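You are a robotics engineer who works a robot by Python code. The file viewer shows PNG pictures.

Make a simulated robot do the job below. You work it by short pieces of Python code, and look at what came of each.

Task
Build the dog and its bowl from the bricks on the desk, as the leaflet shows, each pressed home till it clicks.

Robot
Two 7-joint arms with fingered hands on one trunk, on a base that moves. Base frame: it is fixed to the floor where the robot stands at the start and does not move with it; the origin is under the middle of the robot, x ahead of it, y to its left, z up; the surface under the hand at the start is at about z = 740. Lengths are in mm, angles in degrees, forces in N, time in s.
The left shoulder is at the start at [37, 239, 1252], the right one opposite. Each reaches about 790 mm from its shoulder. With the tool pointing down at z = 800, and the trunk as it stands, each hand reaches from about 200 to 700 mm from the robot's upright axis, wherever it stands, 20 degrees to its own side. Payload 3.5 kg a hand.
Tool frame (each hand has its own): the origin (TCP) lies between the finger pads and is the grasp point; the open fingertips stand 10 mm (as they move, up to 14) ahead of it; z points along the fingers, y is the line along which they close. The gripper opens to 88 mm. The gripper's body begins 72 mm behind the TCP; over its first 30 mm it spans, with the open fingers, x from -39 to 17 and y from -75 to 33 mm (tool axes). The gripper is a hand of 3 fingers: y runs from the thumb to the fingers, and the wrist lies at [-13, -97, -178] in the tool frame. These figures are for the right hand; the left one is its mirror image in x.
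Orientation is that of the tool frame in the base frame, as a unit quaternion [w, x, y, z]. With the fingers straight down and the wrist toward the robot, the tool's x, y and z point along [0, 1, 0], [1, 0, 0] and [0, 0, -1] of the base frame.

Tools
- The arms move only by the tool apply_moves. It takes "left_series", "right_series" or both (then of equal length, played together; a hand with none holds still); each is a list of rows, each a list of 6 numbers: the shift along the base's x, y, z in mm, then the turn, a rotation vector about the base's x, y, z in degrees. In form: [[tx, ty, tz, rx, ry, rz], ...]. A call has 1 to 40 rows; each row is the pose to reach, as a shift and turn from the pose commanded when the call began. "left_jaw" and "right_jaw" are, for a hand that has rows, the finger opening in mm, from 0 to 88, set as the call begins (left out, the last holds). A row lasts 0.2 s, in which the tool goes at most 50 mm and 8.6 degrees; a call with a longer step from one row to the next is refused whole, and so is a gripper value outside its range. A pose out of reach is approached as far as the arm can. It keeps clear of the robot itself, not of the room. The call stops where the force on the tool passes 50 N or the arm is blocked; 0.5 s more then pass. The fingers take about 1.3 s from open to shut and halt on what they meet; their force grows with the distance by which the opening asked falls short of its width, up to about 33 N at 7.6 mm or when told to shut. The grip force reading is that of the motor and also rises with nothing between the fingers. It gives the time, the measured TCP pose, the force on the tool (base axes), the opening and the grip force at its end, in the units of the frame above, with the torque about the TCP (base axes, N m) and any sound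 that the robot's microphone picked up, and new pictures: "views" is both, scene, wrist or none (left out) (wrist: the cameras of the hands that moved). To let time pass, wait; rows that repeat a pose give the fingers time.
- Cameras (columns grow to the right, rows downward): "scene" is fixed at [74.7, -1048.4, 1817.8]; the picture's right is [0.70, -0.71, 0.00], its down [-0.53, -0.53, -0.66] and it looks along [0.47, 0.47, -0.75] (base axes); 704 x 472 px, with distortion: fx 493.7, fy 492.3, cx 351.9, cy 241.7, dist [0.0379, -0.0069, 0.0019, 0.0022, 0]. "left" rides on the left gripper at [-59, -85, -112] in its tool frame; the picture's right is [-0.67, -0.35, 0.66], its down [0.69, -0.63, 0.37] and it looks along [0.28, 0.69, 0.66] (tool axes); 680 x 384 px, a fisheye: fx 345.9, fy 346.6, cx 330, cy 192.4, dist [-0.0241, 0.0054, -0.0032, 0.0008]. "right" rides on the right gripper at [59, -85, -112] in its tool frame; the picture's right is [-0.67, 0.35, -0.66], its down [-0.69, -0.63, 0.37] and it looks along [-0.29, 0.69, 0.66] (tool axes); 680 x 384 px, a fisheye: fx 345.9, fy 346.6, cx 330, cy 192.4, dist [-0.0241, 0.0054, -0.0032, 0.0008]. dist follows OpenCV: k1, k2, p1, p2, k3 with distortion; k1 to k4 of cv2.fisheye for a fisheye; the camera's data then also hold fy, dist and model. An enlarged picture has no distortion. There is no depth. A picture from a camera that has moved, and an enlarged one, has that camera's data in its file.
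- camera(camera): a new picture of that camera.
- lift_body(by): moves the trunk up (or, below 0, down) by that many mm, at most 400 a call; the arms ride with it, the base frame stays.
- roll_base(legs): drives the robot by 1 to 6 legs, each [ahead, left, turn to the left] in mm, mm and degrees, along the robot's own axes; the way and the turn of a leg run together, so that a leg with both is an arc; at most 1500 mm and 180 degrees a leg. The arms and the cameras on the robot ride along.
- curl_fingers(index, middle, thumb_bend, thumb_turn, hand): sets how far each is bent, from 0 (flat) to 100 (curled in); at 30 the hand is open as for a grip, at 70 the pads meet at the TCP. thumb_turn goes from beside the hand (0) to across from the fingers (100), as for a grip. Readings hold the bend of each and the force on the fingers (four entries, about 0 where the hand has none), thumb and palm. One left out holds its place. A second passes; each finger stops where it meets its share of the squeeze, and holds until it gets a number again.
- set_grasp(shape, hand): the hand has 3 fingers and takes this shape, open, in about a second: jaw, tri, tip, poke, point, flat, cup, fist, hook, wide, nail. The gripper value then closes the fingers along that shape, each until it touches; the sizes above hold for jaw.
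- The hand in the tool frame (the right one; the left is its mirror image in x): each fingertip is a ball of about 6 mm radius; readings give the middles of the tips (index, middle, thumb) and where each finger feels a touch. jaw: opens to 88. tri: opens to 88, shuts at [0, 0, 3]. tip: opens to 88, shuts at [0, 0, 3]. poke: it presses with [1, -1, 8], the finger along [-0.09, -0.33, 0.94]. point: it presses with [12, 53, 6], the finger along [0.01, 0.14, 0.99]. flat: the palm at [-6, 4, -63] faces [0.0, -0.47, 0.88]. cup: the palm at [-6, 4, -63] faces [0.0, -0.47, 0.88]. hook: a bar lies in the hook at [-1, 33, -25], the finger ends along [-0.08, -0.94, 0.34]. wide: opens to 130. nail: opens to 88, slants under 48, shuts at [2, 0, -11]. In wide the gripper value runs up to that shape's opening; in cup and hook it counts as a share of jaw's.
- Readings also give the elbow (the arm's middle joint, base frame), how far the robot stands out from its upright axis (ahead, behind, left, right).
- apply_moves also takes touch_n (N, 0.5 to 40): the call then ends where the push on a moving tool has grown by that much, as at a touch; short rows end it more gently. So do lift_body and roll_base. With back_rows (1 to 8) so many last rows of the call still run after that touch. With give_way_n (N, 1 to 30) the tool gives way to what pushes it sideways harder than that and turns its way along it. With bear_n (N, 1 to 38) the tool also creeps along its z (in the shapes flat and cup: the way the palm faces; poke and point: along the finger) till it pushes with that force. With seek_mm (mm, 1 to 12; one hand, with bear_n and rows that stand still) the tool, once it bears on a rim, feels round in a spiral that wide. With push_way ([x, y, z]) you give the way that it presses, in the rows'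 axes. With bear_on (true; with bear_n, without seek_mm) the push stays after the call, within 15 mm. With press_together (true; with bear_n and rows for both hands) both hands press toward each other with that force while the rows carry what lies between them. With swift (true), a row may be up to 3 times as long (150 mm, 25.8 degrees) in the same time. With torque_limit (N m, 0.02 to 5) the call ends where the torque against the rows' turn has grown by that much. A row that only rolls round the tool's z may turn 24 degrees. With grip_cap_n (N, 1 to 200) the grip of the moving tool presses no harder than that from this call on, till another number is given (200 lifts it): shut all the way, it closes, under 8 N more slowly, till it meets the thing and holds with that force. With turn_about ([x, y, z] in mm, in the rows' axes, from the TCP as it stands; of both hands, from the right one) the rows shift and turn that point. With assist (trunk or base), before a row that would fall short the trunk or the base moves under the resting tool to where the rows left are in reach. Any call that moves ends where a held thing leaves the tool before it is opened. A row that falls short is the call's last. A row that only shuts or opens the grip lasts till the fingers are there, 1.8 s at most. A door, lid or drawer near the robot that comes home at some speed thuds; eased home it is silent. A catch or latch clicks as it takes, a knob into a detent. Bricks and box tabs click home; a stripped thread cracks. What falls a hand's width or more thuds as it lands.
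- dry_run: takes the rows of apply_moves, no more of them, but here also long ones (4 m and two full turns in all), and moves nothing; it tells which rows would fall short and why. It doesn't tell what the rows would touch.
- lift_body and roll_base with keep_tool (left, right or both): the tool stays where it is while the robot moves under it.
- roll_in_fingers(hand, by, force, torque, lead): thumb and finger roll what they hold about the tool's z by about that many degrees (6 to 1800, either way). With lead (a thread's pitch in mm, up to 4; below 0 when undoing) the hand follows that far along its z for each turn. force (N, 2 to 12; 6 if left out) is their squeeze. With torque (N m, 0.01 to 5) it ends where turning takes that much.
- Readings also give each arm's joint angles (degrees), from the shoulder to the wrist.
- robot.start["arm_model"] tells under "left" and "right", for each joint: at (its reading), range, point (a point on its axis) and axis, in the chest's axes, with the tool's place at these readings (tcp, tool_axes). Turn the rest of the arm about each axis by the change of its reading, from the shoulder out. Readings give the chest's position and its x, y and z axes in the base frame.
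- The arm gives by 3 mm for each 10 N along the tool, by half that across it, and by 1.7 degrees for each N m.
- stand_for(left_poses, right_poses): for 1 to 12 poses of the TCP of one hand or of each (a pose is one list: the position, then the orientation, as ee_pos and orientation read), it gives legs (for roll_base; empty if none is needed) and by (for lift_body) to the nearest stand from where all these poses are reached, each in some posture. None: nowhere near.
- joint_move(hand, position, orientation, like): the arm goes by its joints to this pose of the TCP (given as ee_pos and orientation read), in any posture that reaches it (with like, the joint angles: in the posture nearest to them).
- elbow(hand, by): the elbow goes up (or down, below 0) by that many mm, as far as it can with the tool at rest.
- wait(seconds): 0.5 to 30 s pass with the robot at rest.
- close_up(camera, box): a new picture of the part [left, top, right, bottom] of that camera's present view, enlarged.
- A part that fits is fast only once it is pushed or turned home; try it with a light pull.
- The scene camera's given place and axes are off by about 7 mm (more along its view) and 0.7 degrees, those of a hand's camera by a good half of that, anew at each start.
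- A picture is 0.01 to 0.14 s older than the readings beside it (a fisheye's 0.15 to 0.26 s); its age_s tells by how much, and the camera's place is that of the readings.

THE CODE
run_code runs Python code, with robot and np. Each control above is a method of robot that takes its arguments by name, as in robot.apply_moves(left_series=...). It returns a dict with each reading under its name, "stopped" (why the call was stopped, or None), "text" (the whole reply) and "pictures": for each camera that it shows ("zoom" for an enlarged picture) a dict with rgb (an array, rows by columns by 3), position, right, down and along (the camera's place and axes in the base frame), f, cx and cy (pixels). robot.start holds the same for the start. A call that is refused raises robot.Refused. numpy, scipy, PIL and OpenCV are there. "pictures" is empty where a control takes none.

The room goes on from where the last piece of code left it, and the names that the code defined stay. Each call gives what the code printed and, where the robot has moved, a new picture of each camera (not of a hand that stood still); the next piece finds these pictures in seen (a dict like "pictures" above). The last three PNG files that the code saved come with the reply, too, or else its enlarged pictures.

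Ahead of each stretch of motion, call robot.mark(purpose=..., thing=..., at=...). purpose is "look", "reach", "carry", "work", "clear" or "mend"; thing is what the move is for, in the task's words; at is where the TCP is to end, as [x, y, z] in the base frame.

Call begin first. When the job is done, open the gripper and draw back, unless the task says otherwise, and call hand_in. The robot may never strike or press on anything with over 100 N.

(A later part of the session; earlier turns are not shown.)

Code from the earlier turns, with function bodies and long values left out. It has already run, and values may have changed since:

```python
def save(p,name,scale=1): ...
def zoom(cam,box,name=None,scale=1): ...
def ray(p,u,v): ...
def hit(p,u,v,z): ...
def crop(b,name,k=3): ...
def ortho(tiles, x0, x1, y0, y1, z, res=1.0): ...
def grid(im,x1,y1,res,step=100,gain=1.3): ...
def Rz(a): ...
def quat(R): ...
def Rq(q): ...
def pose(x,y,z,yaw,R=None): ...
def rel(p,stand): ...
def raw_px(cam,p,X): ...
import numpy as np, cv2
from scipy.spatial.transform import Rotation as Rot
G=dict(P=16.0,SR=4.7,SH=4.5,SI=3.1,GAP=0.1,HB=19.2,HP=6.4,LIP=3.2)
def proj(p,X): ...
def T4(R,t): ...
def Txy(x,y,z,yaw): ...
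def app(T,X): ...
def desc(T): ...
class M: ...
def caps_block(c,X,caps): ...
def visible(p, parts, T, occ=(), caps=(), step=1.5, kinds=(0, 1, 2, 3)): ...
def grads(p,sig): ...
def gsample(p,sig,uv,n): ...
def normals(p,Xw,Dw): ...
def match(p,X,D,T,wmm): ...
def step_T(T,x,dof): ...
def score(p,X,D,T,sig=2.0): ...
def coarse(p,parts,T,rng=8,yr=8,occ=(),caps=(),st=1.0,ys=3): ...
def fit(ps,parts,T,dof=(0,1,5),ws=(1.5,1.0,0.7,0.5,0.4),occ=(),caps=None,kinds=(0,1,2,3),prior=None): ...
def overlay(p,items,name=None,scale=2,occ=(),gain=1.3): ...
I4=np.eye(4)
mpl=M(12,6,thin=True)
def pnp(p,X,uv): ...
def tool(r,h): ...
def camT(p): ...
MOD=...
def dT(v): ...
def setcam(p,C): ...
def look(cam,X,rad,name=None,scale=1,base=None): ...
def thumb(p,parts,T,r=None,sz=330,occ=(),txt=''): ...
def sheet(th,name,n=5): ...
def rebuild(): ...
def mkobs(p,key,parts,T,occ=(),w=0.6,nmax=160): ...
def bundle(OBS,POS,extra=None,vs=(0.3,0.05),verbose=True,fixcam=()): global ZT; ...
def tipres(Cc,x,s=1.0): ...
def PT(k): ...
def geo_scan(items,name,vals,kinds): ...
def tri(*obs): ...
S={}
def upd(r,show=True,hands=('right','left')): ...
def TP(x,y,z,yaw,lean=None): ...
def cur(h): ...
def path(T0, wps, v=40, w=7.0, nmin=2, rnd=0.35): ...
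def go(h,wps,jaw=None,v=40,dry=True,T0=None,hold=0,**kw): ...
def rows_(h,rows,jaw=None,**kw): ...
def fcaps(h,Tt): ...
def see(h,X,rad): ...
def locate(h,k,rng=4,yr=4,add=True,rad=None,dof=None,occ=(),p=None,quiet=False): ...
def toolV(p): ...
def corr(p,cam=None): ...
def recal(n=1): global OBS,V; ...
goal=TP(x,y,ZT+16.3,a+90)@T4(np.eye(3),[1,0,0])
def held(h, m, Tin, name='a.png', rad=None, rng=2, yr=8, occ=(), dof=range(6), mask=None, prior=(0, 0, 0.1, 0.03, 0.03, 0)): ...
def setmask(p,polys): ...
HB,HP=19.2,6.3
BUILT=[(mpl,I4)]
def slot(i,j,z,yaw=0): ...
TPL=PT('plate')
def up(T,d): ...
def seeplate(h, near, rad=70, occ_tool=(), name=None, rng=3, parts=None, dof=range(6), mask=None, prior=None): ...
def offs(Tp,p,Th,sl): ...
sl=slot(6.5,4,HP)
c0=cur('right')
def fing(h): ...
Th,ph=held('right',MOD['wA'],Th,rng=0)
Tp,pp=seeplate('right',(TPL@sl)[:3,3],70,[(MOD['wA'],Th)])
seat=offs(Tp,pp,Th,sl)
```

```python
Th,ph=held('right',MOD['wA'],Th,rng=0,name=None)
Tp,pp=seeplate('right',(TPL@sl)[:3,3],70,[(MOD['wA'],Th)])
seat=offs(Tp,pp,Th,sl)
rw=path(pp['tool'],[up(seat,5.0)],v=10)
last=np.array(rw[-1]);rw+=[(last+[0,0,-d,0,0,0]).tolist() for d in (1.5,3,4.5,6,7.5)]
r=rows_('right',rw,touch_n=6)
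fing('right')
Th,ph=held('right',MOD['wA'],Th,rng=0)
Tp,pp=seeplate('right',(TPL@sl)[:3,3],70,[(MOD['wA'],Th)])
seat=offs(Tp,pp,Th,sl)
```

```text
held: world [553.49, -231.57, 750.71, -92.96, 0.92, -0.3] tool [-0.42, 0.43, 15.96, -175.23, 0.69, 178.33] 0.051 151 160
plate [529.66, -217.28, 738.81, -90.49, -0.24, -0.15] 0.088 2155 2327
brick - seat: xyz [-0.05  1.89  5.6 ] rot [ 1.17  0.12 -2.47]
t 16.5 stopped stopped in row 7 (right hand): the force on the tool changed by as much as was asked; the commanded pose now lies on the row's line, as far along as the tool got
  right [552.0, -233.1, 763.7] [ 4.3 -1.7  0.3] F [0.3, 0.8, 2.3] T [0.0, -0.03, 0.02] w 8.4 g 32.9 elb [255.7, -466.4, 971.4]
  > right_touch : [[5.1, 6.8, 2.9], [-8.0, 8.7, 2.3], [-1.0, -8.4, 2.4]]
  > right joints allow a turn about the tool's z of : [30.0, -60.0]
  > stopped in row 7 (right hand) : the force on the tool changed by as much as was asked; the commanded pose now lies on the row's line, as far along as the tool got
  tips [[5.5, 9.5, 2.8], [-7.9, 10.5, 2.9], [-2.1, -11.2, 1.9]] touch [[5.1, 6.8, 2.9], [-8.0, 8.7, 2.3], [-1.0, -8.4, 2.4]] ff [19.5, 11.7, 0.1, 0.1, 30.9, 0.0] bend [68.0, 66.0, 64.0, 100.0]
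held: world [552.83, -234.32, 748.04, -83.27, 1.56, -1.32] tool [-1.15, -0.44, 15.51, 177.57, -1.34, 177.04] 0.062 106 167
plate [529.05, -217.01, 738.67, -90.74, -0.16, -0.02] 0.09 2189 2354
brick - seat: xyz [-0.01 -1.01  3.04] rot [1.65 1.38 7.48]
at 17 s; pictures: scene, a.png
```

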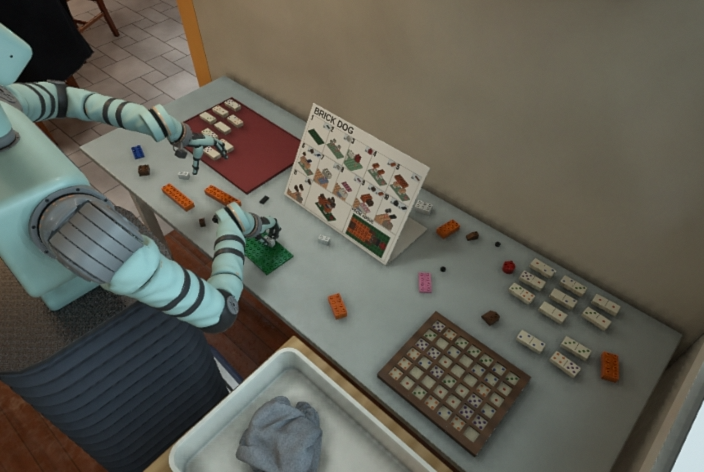

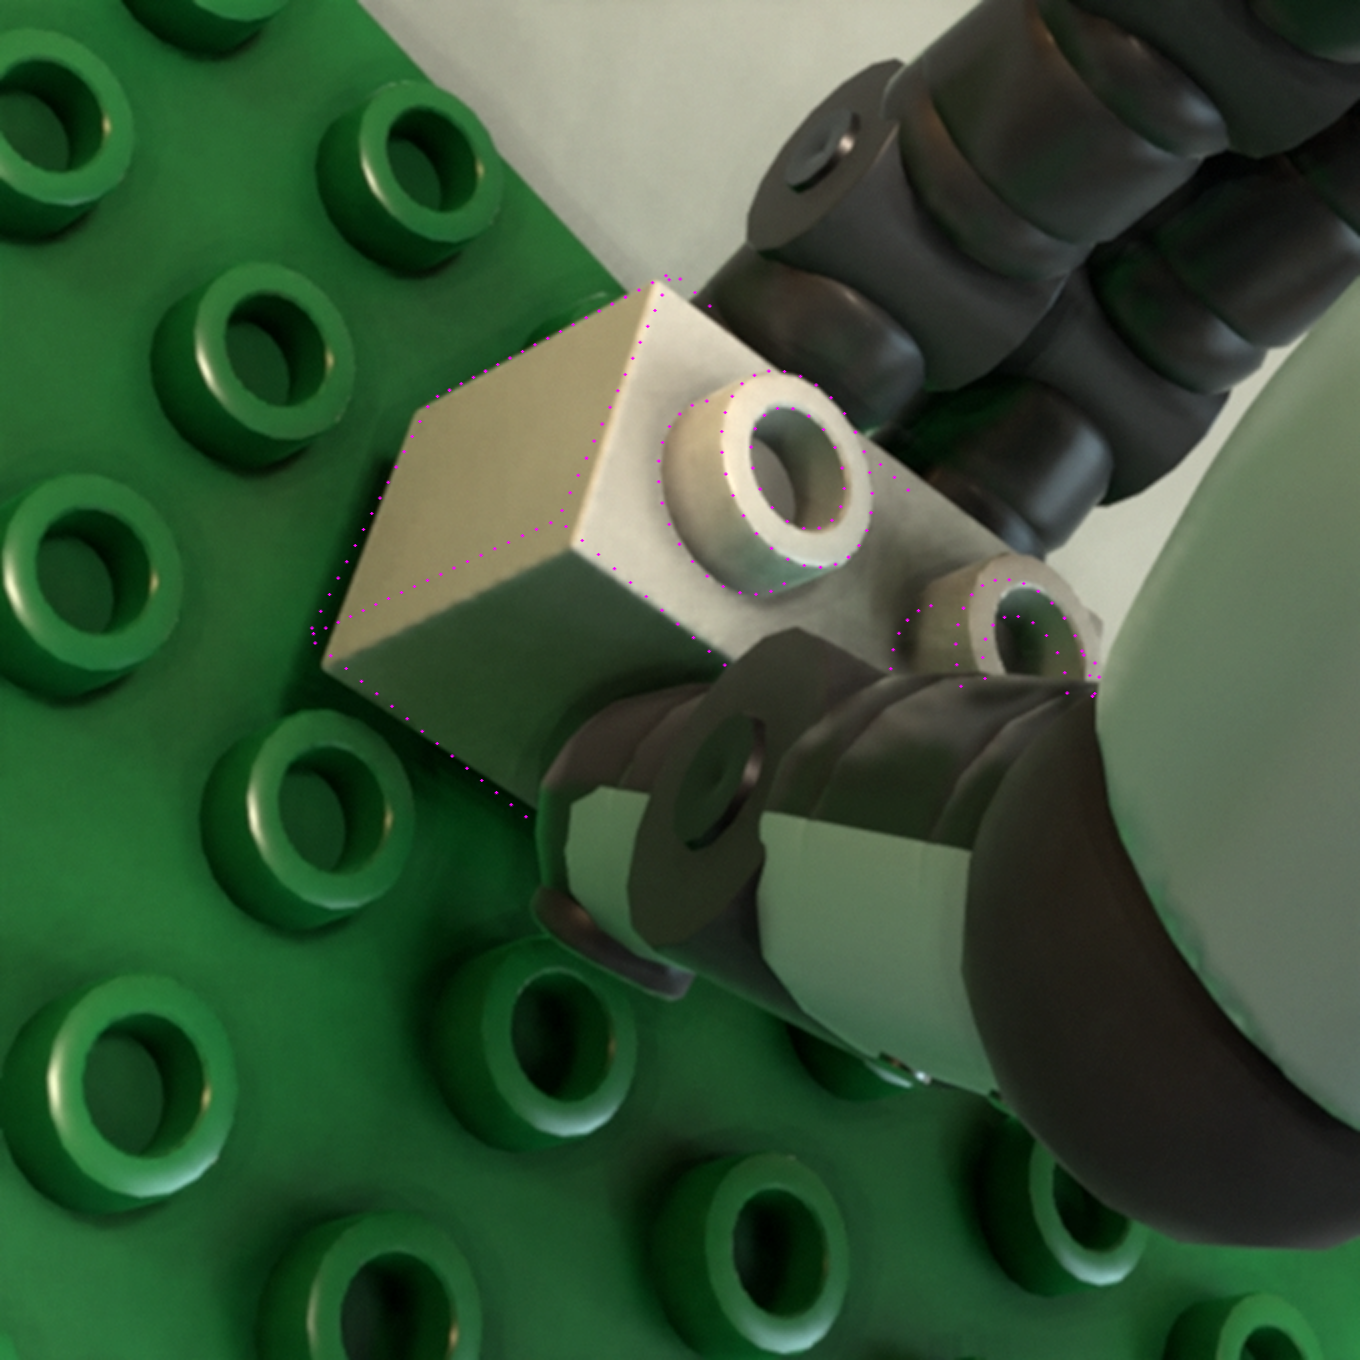

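```python
Th,ph=held('right',MOD['wA'],Th,rng=2,yr=10,name=None)
seat=offs(Tp,pp,Th,sl)
robot.mark(purpose='mend',thing='white 1x2 brick (first leg)',at=up(seat,6)[:3,3].round().tolist())
r=rows_('right',[[0,0,1.2],[0,0,2.5],[0,0,2.5],[0,0,2.5]],jaw=0,grip_cap_n=14)
fing('right')
Th,ph=held('right',MOD['wA'],Th,rng=2,yr=14)
Tp,pp=seeplate('right',(TPL@sl)[:3,3],70,[(MOD['wA'],Th)])
seat=offs(Tp,pp,Th,sl)
```

```text
held: world [553.72, -234.62, 747.93, -76.8, 1.15, -1.67] tool [-1.52, 0.43, 15.65, 171.09, -1.12, 176.68] 0.048 166 174
brick - seat: xyz [ 0.88 -1.32  2.92] rot [ 1.13  1.78 13.95]
t 17.8 stopped None
  right [551.8, -232.6, 765.9] [ 4.3 -1.7  0.3] F [-0.3, 0.2, -0.4] T [-0.04, 0.0, 0.0] w 9.9 g 13.8 elb [255.7, -466.4, 971.4]
  > left_mean force : [0.02, 0.04, 0.15]
  > right_mean force : [0.05, -0.21, -0.14]
  > right_touch : [[6.7, 6.1, 3.1], [-9.2, 7.0, 2.8], [0.1, -9.7, 2.1]]
  > right joints allow a turn about the tool's z of : [30.0, -60.0]
  tips [[6.5, 9.4, 3.1], [-9.4, 10.7, 3.0], [0.2, -12.8, 1.3]] touch [[6.7, 6.1, 3.1], [-9.2, 7.0, 2.8], [0.1, -9.7, 2.1]] ff [9.5, 4.2, 0.0, 0.0, 13.9, 0.0] bend [67.0, 66.0, 64.0, 100.0]
held: world [554.81, -231.56, 749.98, -80.1, 1.38, 1.12] tool [-0.31, 0.06, 15.95, 174.54, -1.16, 179.36] 0.046 162 169
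plate [530.75, -214.82, 738.94, -90.57, -0.05, 0.08] 0.087 2199 2357
brick - seat: xyz [ 0.23 -0.51  4.69] rot [ 1.51 -0.93 10.46]
at 18 s; pictures: scene, a.png
```

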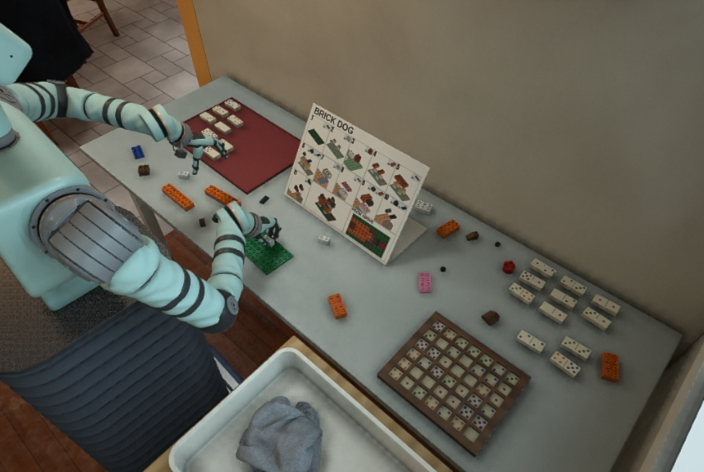

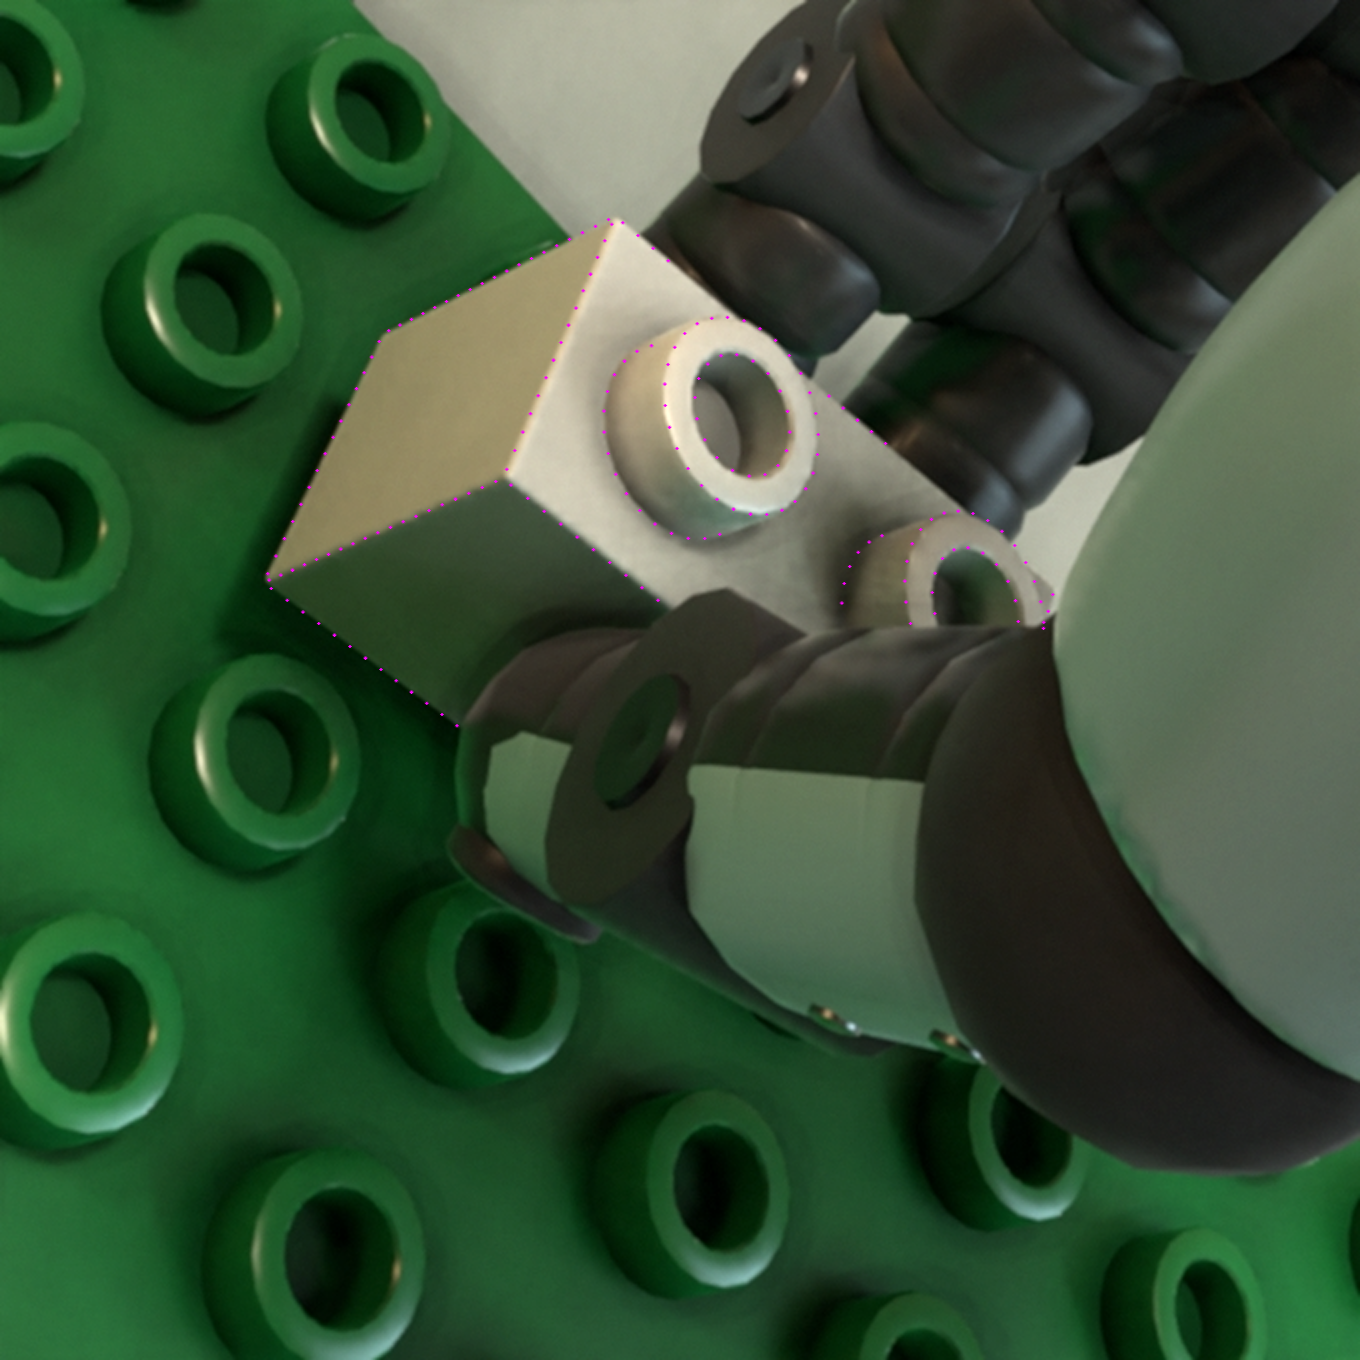

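```python
robot.mark(purpose='work',thing='white 1x2 brick (first leg)',at=seat[:3,3].round().tolist())
r=go('right',up(seat,4.8),T0=pp['tool'],v=10)
fing('right')
Th,ph=held('right',MOD['wA'],Th,rng=2,yr=8,name=None)
Tp,pp=seeplate('right',(TPL@sl)[:3,3],70,[(MOD['wA'],Th)])
seat=offs(Tp,pp,Th,sl)
```

```text
t 18.8 stopped None
  right [551.6, -232.1, 765.7] [-6.  -1.  -1.2] F [-0.2, 0.3, 0.4] T [0.01, 0.04, 0.01] w 10.0 g 13.9 elb [249.9, -433.9, 968.6]
  > right_touch : [[4.8, 5.8, 2.8], [-9.3, 7.3, 3.3], [1.3, -9.0, 1.4]]
  > right joints allow a turn about the tool's z of : [20.0, -140.0]
  tips [[4.6, 9.9, 2.9], [-9.4, 10.7, 3.0], [0.2, -12.8, 1.3]] touch [[4.8, 5.8, 2.8], [-9.3, 7.3, 3.3], [1.3, -9.0, 1.4]] ff [9.8, 4.1, 0.0, 0.0, 13.7, 0.0] bend [67.0, 67.0, 64.0, 100.0]
held: world [553.26, -233.45, 749.82, -93.35, -0.26, -0.24] tool [-0.62, 0.13, 15.99, 177.38, -1.09, 178.95] 0.048 162 167
plate [529.89, -217.55, 738.29, -91.04, -0.22, 0.12] 0.093 2138 2289
brick - seat: xyz [-0.32  0.51  5.12] rot [-0.03  0.36 -2.31]
at 19 s; pictures: scene, right, 411_zoom.png, 413_zoom.png
```

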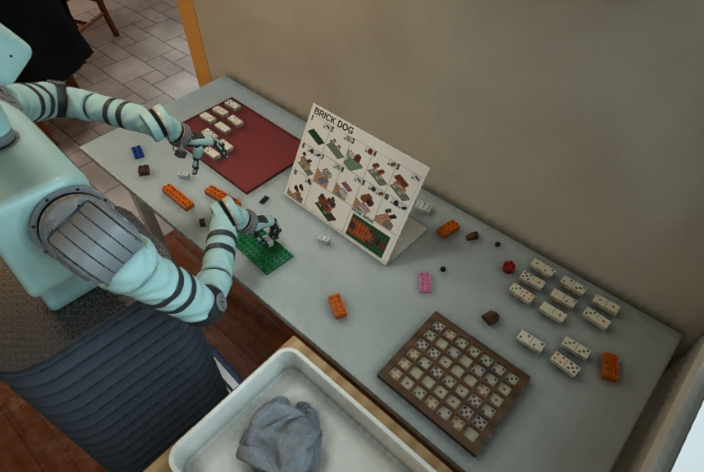

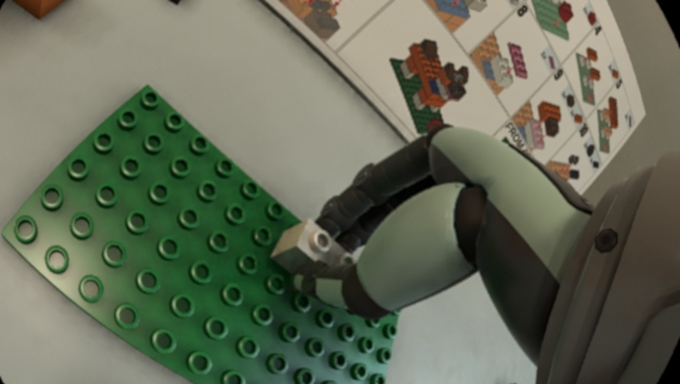

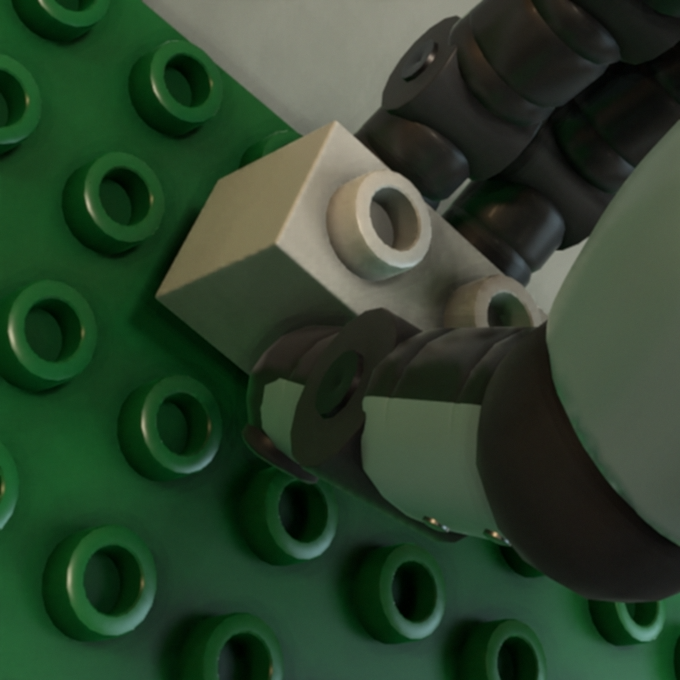

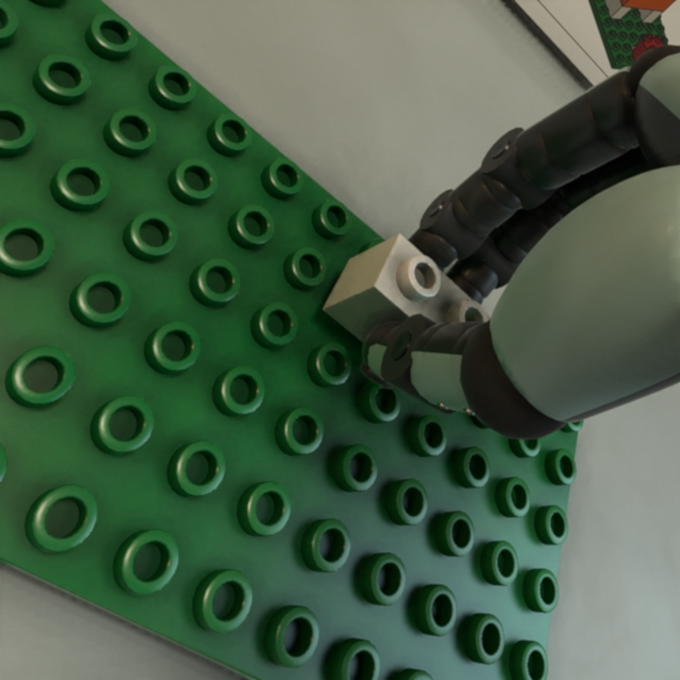

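```python
rw=path(pp['tool'],[up(seat,4.0)],v=10)
last=np.array(rw[-1]);rw+=[(last+[0,0,-d,0,0,0]).tolist() for d in (1.5,3,4.5,6,7.5,9,10)]
r=rows_('right',rw,touch_n=14)
fing('right')
Th,ph=held('right',MOD['wA'],Th,rng=2,yr=8)
Tp,pp=seeplate('right',(TPL@sl)[:3,3],70,[(MOD['wA'],Th)])
seat=offs(Tp,pp,Th,sl)
```

```text
t 21.4 stopped stopped in row 9 (right hand): the force on the tool changed by as much as was asked; the commanded pose now lies on the row's line, as far along as the tool got
  right [552.7, -231.5, 761.8] [-3.6 -1.4 -1. ] F [0.7, 1.7, 3.3] T [-0.01, 0.0, 0.01] w 11.0 g 13.8 elb [250.8, -440.0, 966.2]
  > right_touch : [[5.3, 5.7, 3.9], [-8.8, 6.2, 3.0], [1.1, -9.0, 1.9]]
  > right joints allow a turn about the tool's z of : [20.0, -140.0]
  > stopped in row 9 (right hand) : the force on the tool changed by as much as was asked; the commanded pose now lies on the row's line, as far along as the tool got
  tips [[5.1, 9.1, 3.1], [-8.7, 8.7, 2.6], [0.5, -12.8, 1.8]] touch [[5.3, 5.7, 3.9], [-8.8, 6.2, 3.0], [1.1, -9.0, 1.9]] ff [9.9, 4.4, 0.2, 0.0, 13.7, 0.0] bend [67.0, 68.0, 63.0, 100.0]
held: world [553.76, -232.98, 745.95, -92.0, -7.91, 1.7] tool [-1.42, 0.33, 15.01, 178.15, 6.85, -179.71] 0.069 144 176
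plate [528.69, -216.47, 738.28, -90.6, -0.13, 0.01] 0.091 2034 2189
brick - seat: xyz [ 1.24 -0.28  1.33] rot [-7.81 -1.51 -1.28]
at 21 s; pictures: scene, right, a.png
```

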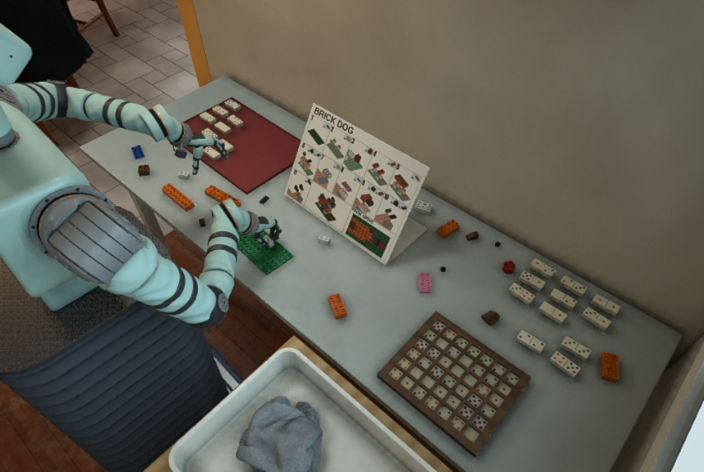

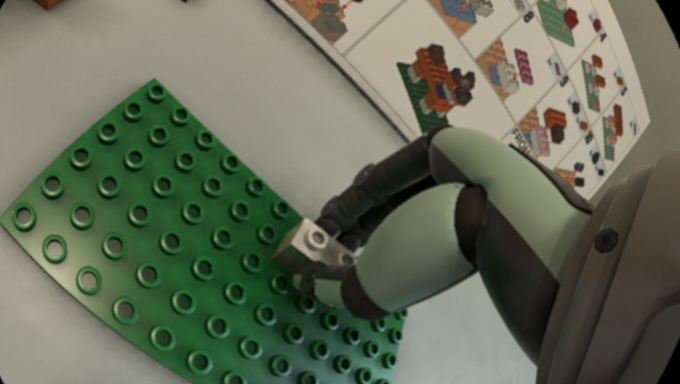

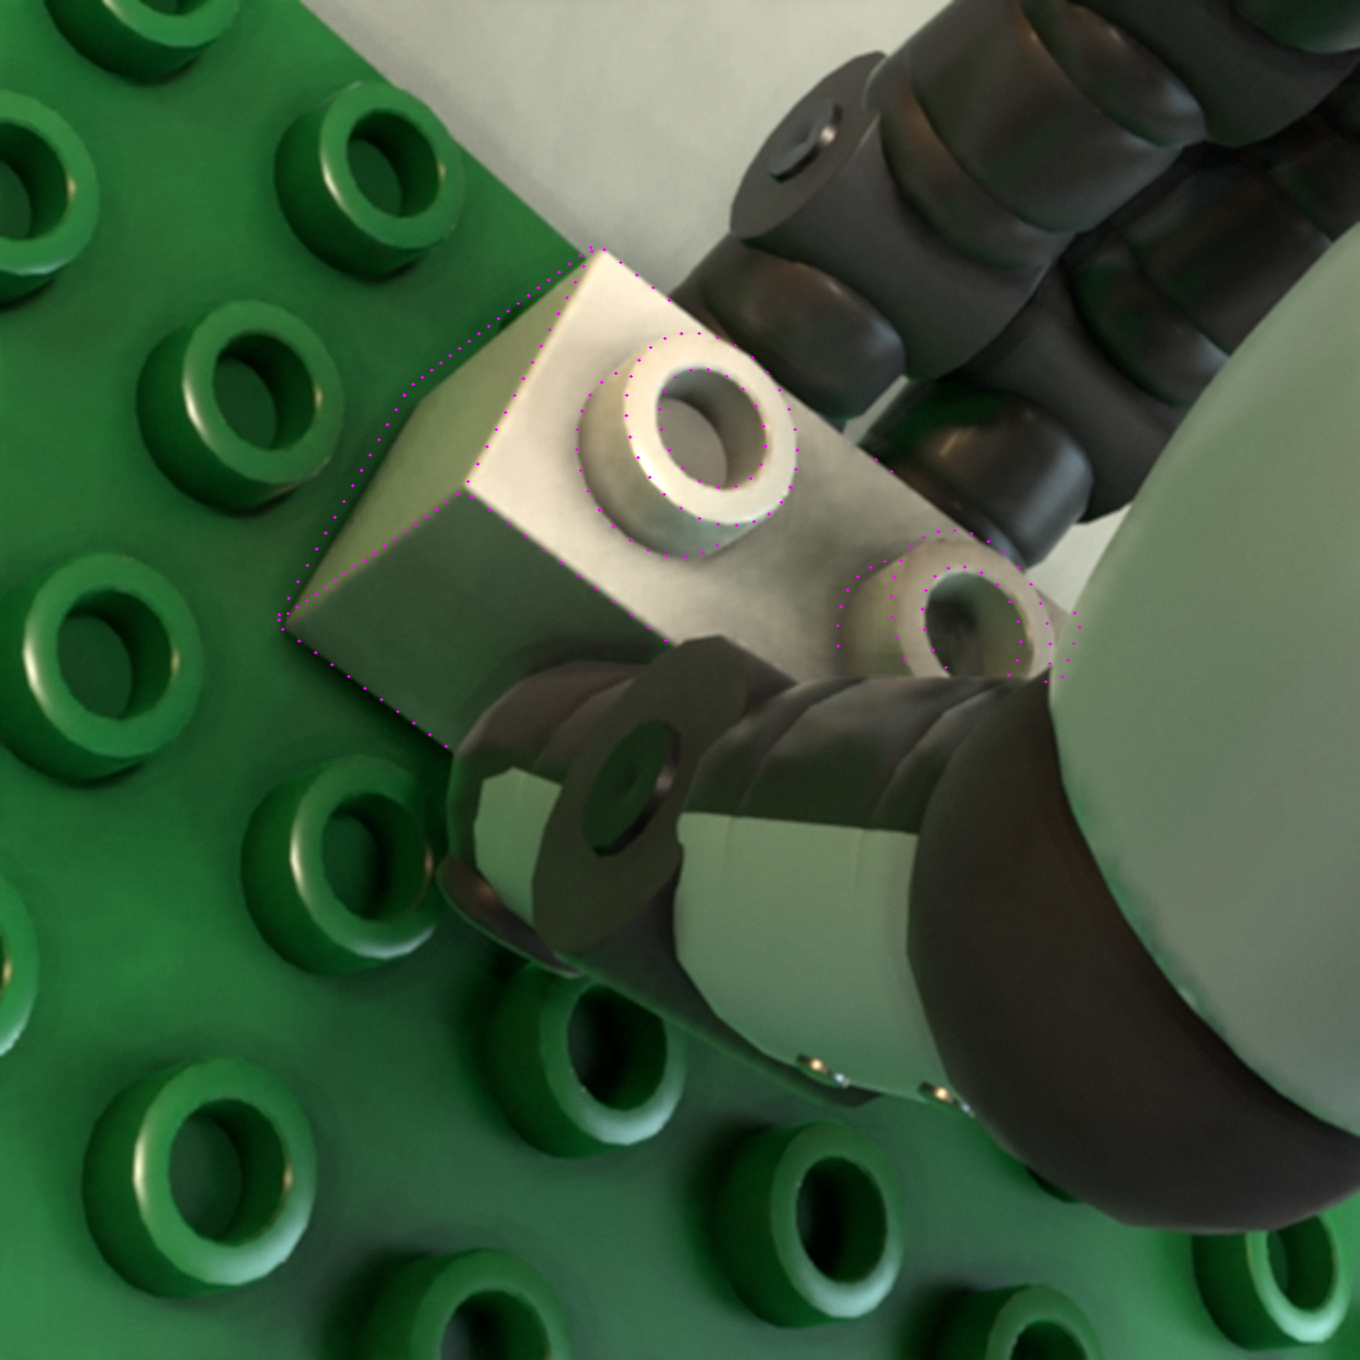

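```python
def held(h,m,Tin,name='a.png',rad=None,rng=2,yr=8,occ=(),dof=range(6),mask=None,prior=(0,0,.03,.005,.005,0),tilts=(0,),p=None):
    if p is None: p=see(h,app(cur(h)@Tin,[0,0,m.h/2]),rad or np.hypot(m.a,m.b)+14)
    if mask is not None: setmask(p,mask)
    best=None;piv=np.array([0,0,2.5])
    for tx,ty in [(0,0)]+[(t,0) for t in tilts if t]+[(0,t) for t in tilts if t]:
        Rr=Rot.from_rotvec(np.radians([tx,ty,0])).as_matrix()
        T=p['tool']@T4(Rr,piv-Rr@piv)@Tin
        if rng: T=coarse(p,[(m,I4)],T,rng=rng,yr=yr,ys=2,caps=p['caps'],st=0.5,occ=occ)
        T,inf=fit(p,m,T,dof=dof,ws=(1.5,1.2,1,.8,.7,.5,.4,.3),prior=prior,occ=occ)
        X,D,K=visible(p,[(m,I4)],T,occ,p['caps']);sc=score(p,X,D,T,1.5)
        if best is None or sc>best[0]: best=(sc,T,inf)
    sc,T,inf=best
    Th=np.linalg.inv(p['tool'])@T
    if name: overlay(p,[(m,T)],name,2,occ)
    print('held: world',desc(T),'tool',desc(Th),inf['med'],inf['used'],inf['n'],round(sc,4))
    return Th,p
Th,ph=held('right',MOD['wA'],Th,rng=1,yr=2,tilts=(-4,4))
seat=offs(Tp,pp,Th,sl)
look('scene',[553,-232,755],110,'b.png',2);
```

```text
held: world [553.5, -233.71, 746.22, -93.63, -9.69, 1.83] tool [-2.17, 0.13, 14.74, 179.73, 8.67, -179.61] 0.042 164 174 0.0535
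brick - seat: xyz [ 0.98 -1.01  1.6 ] rot [-9.61 -1.47 -2.87]
at 21 s; pictures: a.png, b.png
```

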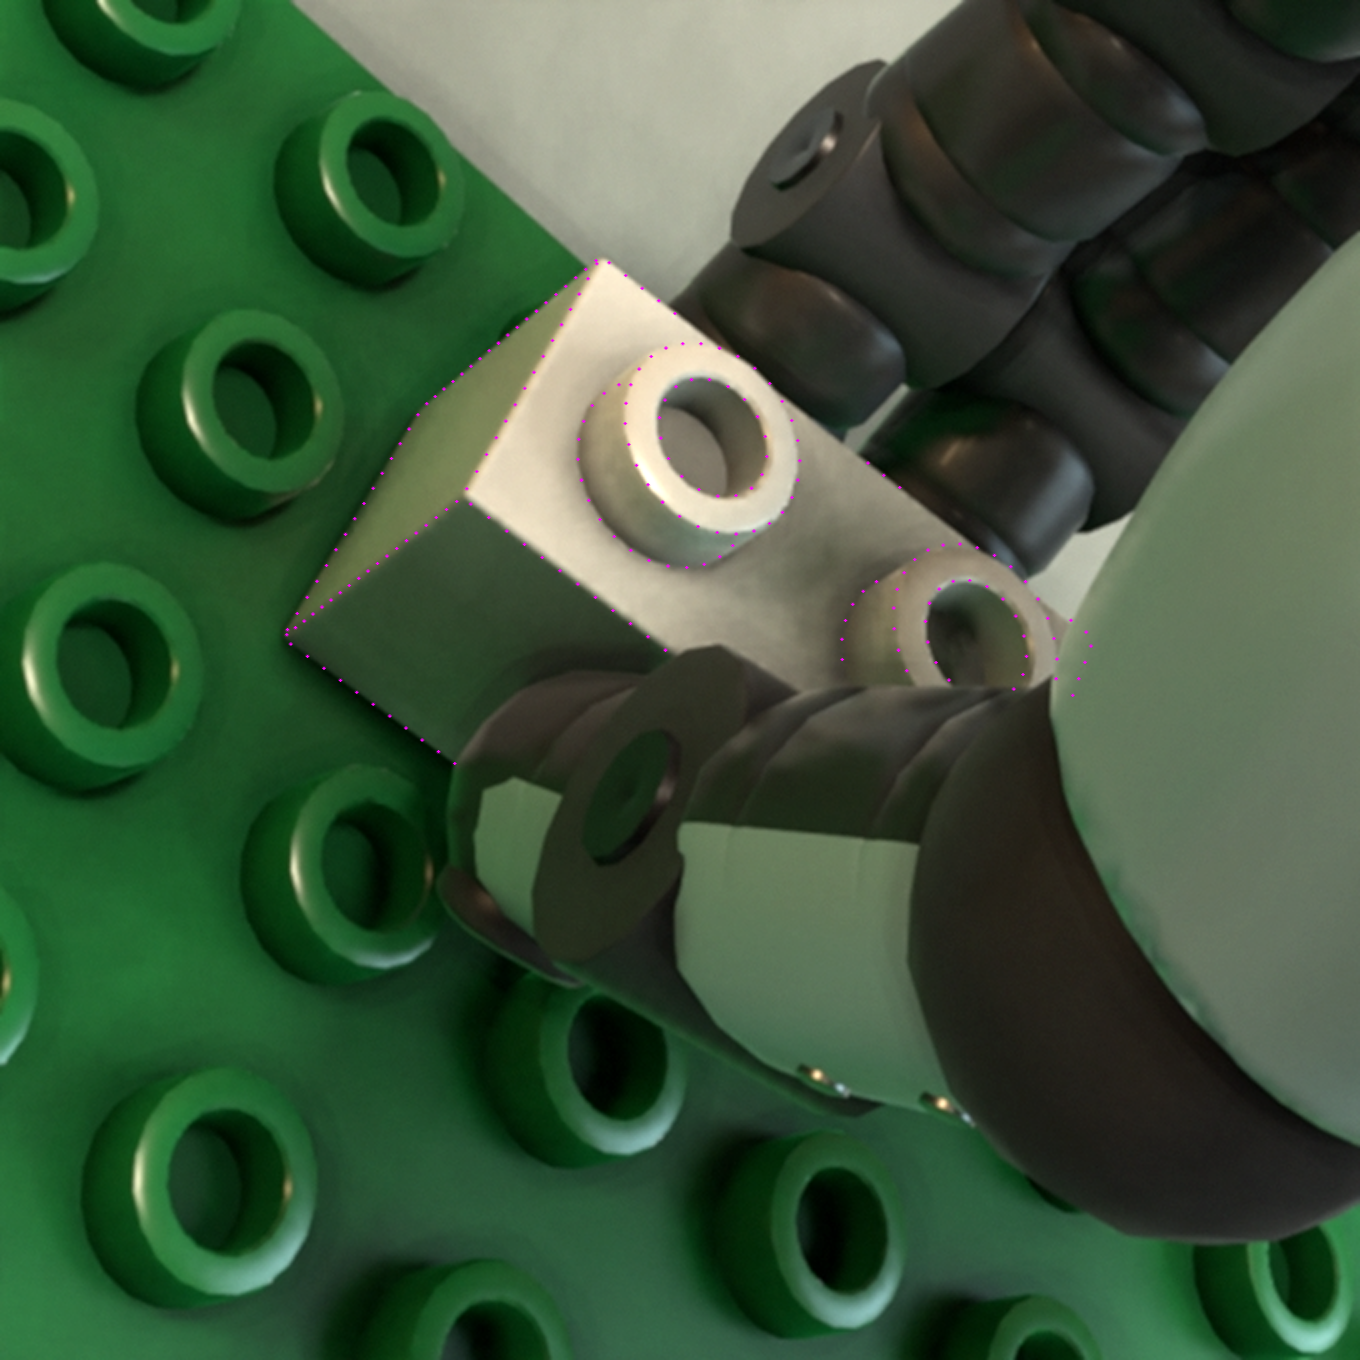

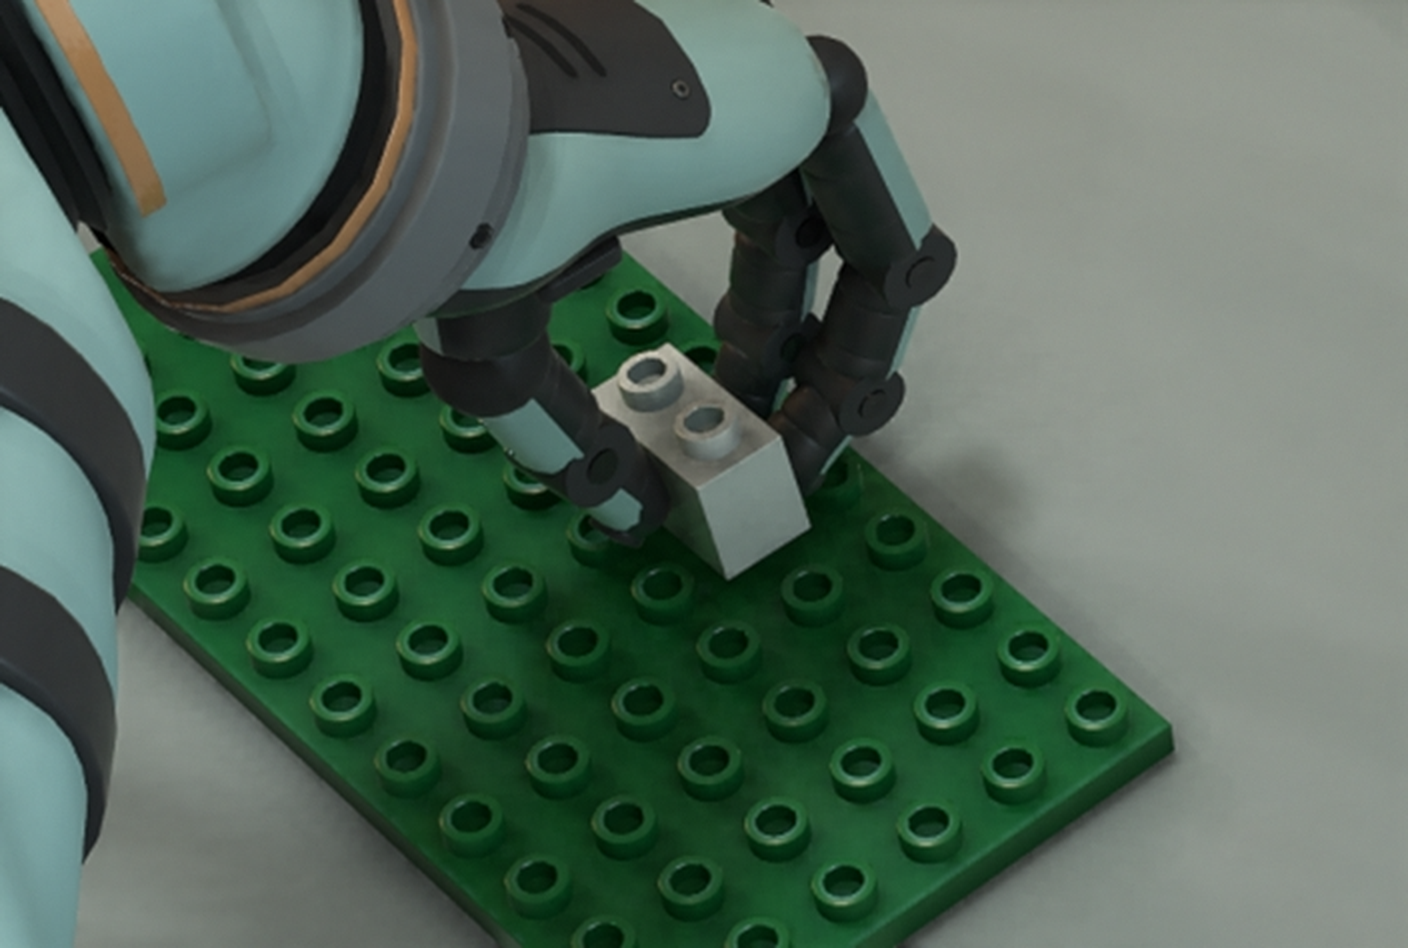

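```python
def inplate(p,Tp):
    q=dict(p);I=np.linalg.inv(Tp);setcam(q,I@camT(p))
    if 'caps' in p: q['caps']=[(app(I,c),r) for c,r in p['caps']]
    return q
def plateview(cam,near,holder,occ_pl=(),rad=None,name=None,parts=None):
    p=see(cam,near,rad or (130 if cam=='scene' else 80))
    if holder and cam!=holder: p['caps']=list(p.get('caps',[]))+fcaps(holder,cur(holder))
    p.setdefault('caps',[])
    parts=parts or BUILT;occ=[(m,TPL@T) for m,T in occ_pl]
    T=coarse(p,parts,TPL,rng=3,yr=0,occ=occ,caps=p['caps'],st=0.75)
    T,inf=fit(p,parts,T,dof=(0,1,5) if cam=='scene' else (0,1,2,5),ws=(1.5,1.2,1,.7,.5),occ=occ)
    T,inf=fit(p,parts,T,dof=range(6),ws=(.7,.5,.4),occ=occ,prior=(0,0,.3,2,2,0))
    if name: overlay(p,[(parts,T)],name,2,occ)
    print(cam,'plate',desc(T),inf['med'],inf['used'],inf['n'])
    return p,T
Bp=np.linalg.inv(Tp)@ph['tool']@Th
m=MOD['wA'];near=(TPL@sl)[:3,3]
ps,Ts=plateview('scene',near,'right',[(m,Bp)],110)
pl,Tl=plateview('left',near,'right',[(m,Bp)],70)
views=[inplate(ph,Tp),inplate(ps,Ts),inplate(pl,Tl)]
print('single',desc(np.linalg.inv(sl)@Bp))
for vs_ in (views,views[:2],views[1:],[views[0],views[2]]):
    B2,inf=fit(vs_,m,Bp,dof=range(6),ws=(1.5,1.2,1,.7,.5,.4),occ=BUILT);print('multi',desc(np.linalg.inv(sl)@B2),inf['med'])
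B2,inf=fit(views,m,Bp,dof=range(6),ws=(1.5,1.2,1,.7,.5,.4),occ=BUILT)
sheet([thumb(v,m,B2,sz=600,occ=BUILT) for v in views],'a.png',3)
for g in (0.1,0.2,0.3,0.4):
  for hb in (19.0,19.2,19.4):
    G['GAP']=g;G['HB']=hb;rebuild()
    B3,inf=fit(views,m,B2,dof=range(6),ws=(.7,.5,.4),occ=BUILT);B4,i4=fit(views[0],m,B2,dof=range(6),ws=(.7,.5,.4),occ=BUILT)
    print(g,hb,desc(np.linalg.inv(sl)@B3),inf['med'],'| single',desc(np.linalg.inv(sl)@B4),i4['med'])
G['GAP']=0.1;G['HB']=19.2;rebuild()
```

```text
scene plate [526.96, -219.65, 743.02, -90.57, 0.07, -0.05] 0.11 2560 3465
left plate [528.2, -216.22, 739.12, -90.7, 0.03, -0.03] 0.145 1702 2142
single [1.0, 0.99, 1.6, -3.03, -9.55, 1.82]
multi [0.31, -0.34, 3.25, -3.46, -10.08, 1.92] 0.123
multi [0.29, -0.28, 3.32, -3.45, -9.91, 2.07] 0.114
multi [0.44, -0.28, 3.31, -3.56, -10.58, 2.13] 0.128
multi [0.36, -0.4, 3.02, -3.54, -9.88, 1.52] 0.123
0.1 19.0 [0.27, -0.31, 3.39, -3.46, -9.99, 1.93] 0.11 | single [0.91, 0.72, 1.99, -2.98, -9.66, 1.49] 0.058
0.1 19.2 [0.31, -0.33, 3.25, -3.45, -10.08, 1.93] 0.125 | single [1.02, 0.87, 1.71, -2.9, -9.73, 1.63] 0.057
0.1 19.4 [0.37, -0.35, 3.07, -3.48, -10.15, 1.9] 0.132 | single [1.0, 0.75, 1.57, -2.95, -9.68, 1.49] 0.059
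0.2 19.0 [0.18, -0.25, 3.33, -3.35, -9.76, 1.96] 0.077 | single [0.5, 0.28, 2.59, -2.9, -9.55, 1.66] 0.052
0.2 19.2 [0.22, -0.22, 3.21, -3.36, -9.88, 2.13] 0.084 | single [0.64, 0.48, 2.26, -2.85, -9.6, 1.83] 0.061
0.2 19.4 [0.28, -0.18, 3.08, -3.39, -10.0, 2.3] 0.094 | single [0.73, 0.61, 1.99, -2.82, -9.64, 1.96] 0.06
0.3 19.0 [0.08, -0.22, 3.24, -3.19, -9.55, 1.95] 0.096 | single [0.12, -0.14, 3.17, -2.83, -9.44, 1.82] 0.06
0.3 19.2 [0.12, -0.18, 3.12, -3.27, -9.65, 2.16] 0.089 | single [0.21, 0.02, 2.88, -2.84, -9.44, 2.03] 0.062
0.3 19.4 [0.17, -0.13, 3.0, -3.29, -9.76, 2.35] 0.095 | single [0.33, 0.22, 2.55, -2.8, -9.47, 2.2] 0.057
0.4 19.0 [-0.02, -0.24, 3.19, -2.87, -9.37, 1.81] 0.142 | single [-0.26, -0.57, 3.75, -2.72, -9.38, 1.96] 0.067
0.4 19.2 [0.02, -0.18, 3.02, -2.92, -9.41, 2.0] 0.138 | single [-0.15, -0.39, 3.48, -2.76, -9.44, 2.24] 0.076
0.4 19.4 [0.06, -0.14, 2.92, -3.03, -9.53, 2.22] 0.141 | single [-0.03, -0.2, 3.19, -2.76, -9.5, 2.47] 0.074
at 21 s; pictures: a.png
```

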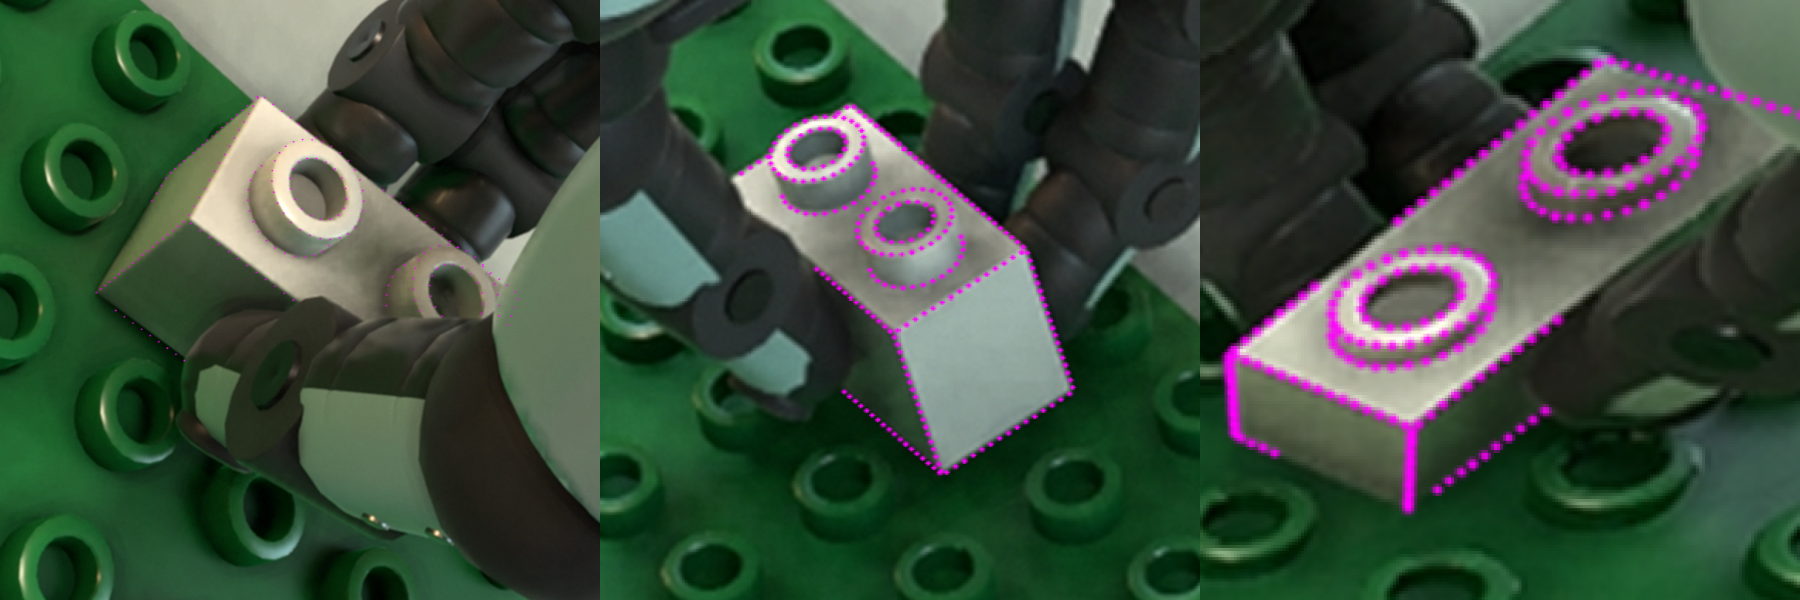

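```python
G['GAP']=0.3;G['HB']=19.1;rebuild()
B2,inf=fit(views,m,B2,dof=range(6),ws=(.7,.5,.4),occ=BUILT)
Th=np.linalg.inv(pp['tool'])@Tp@B2
seat=offs(Tp,pp,Th,sl)
robot.mark(purpose='work',thing='white 1x2 brick (first leg)',at=seat[:3,3].round().tolist())
r=go('right',up(seat,3.0),T0=pp['tool'],v=8)
fing('right')
Th,ph=held('right',m,Th,rng=1,yr=4,tilts=(-5,5))
Tp,pp=seeplate('right',near,70,[(m,Th)])
seat=offs(Tp,pp,Th,sl)
```

```text
brick - seat: xyz [-0.19 -0.08  3.17] rot [-9.64 -1.68 -3.03]
t 22.8 stopped None
  right [552.4, -234.8, 760.7] [-0.6  0.9  8.6] F [1.7, -0.2, 3.0] T [-0.01, -0.01, -0.01] w 10.6 g 13.9 elb [252.0, -472.3, 969.1]
  > right_touch : [[5.3, 6.3, 3.3], [-9.2, 7.1, 2.9], [-0.4, -8.7, 1.9]]
  > right joints allow a turn about the tool's z of : [30.0, -50.0]
  tips [[5.1, 9.1, 3.1], [-10.5, 8.5, 3.5], [-0.7, -12.7, 1.5]] touch [[5.3, 6.3, 3.3], [-9.2, 7.1, 2.9], [-0.4, -8.7, 1.9]] ff [10.0, 4.5, 0.0, 0.0, 12.8, 0.1] bend [67.0, 67.0, 63.0, 100.0]
held: world [552.66, -234.24, 747.66, -90.56, -0.38, -0.26] tool [-1.56, -1.08, 13.41, 179.98, 8.95, -179.43] 0.049 173 182 0.0553
plate [528.81, -217.86, 739.14, -90.88, -0.13, 0.23] 0.091 2038 2214
brick - seat: xyz [ 0.12 -0.03  2.08] rot [-0.24  0.49  0.32]
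at 23 s; pictures: scene, right, a.png
```

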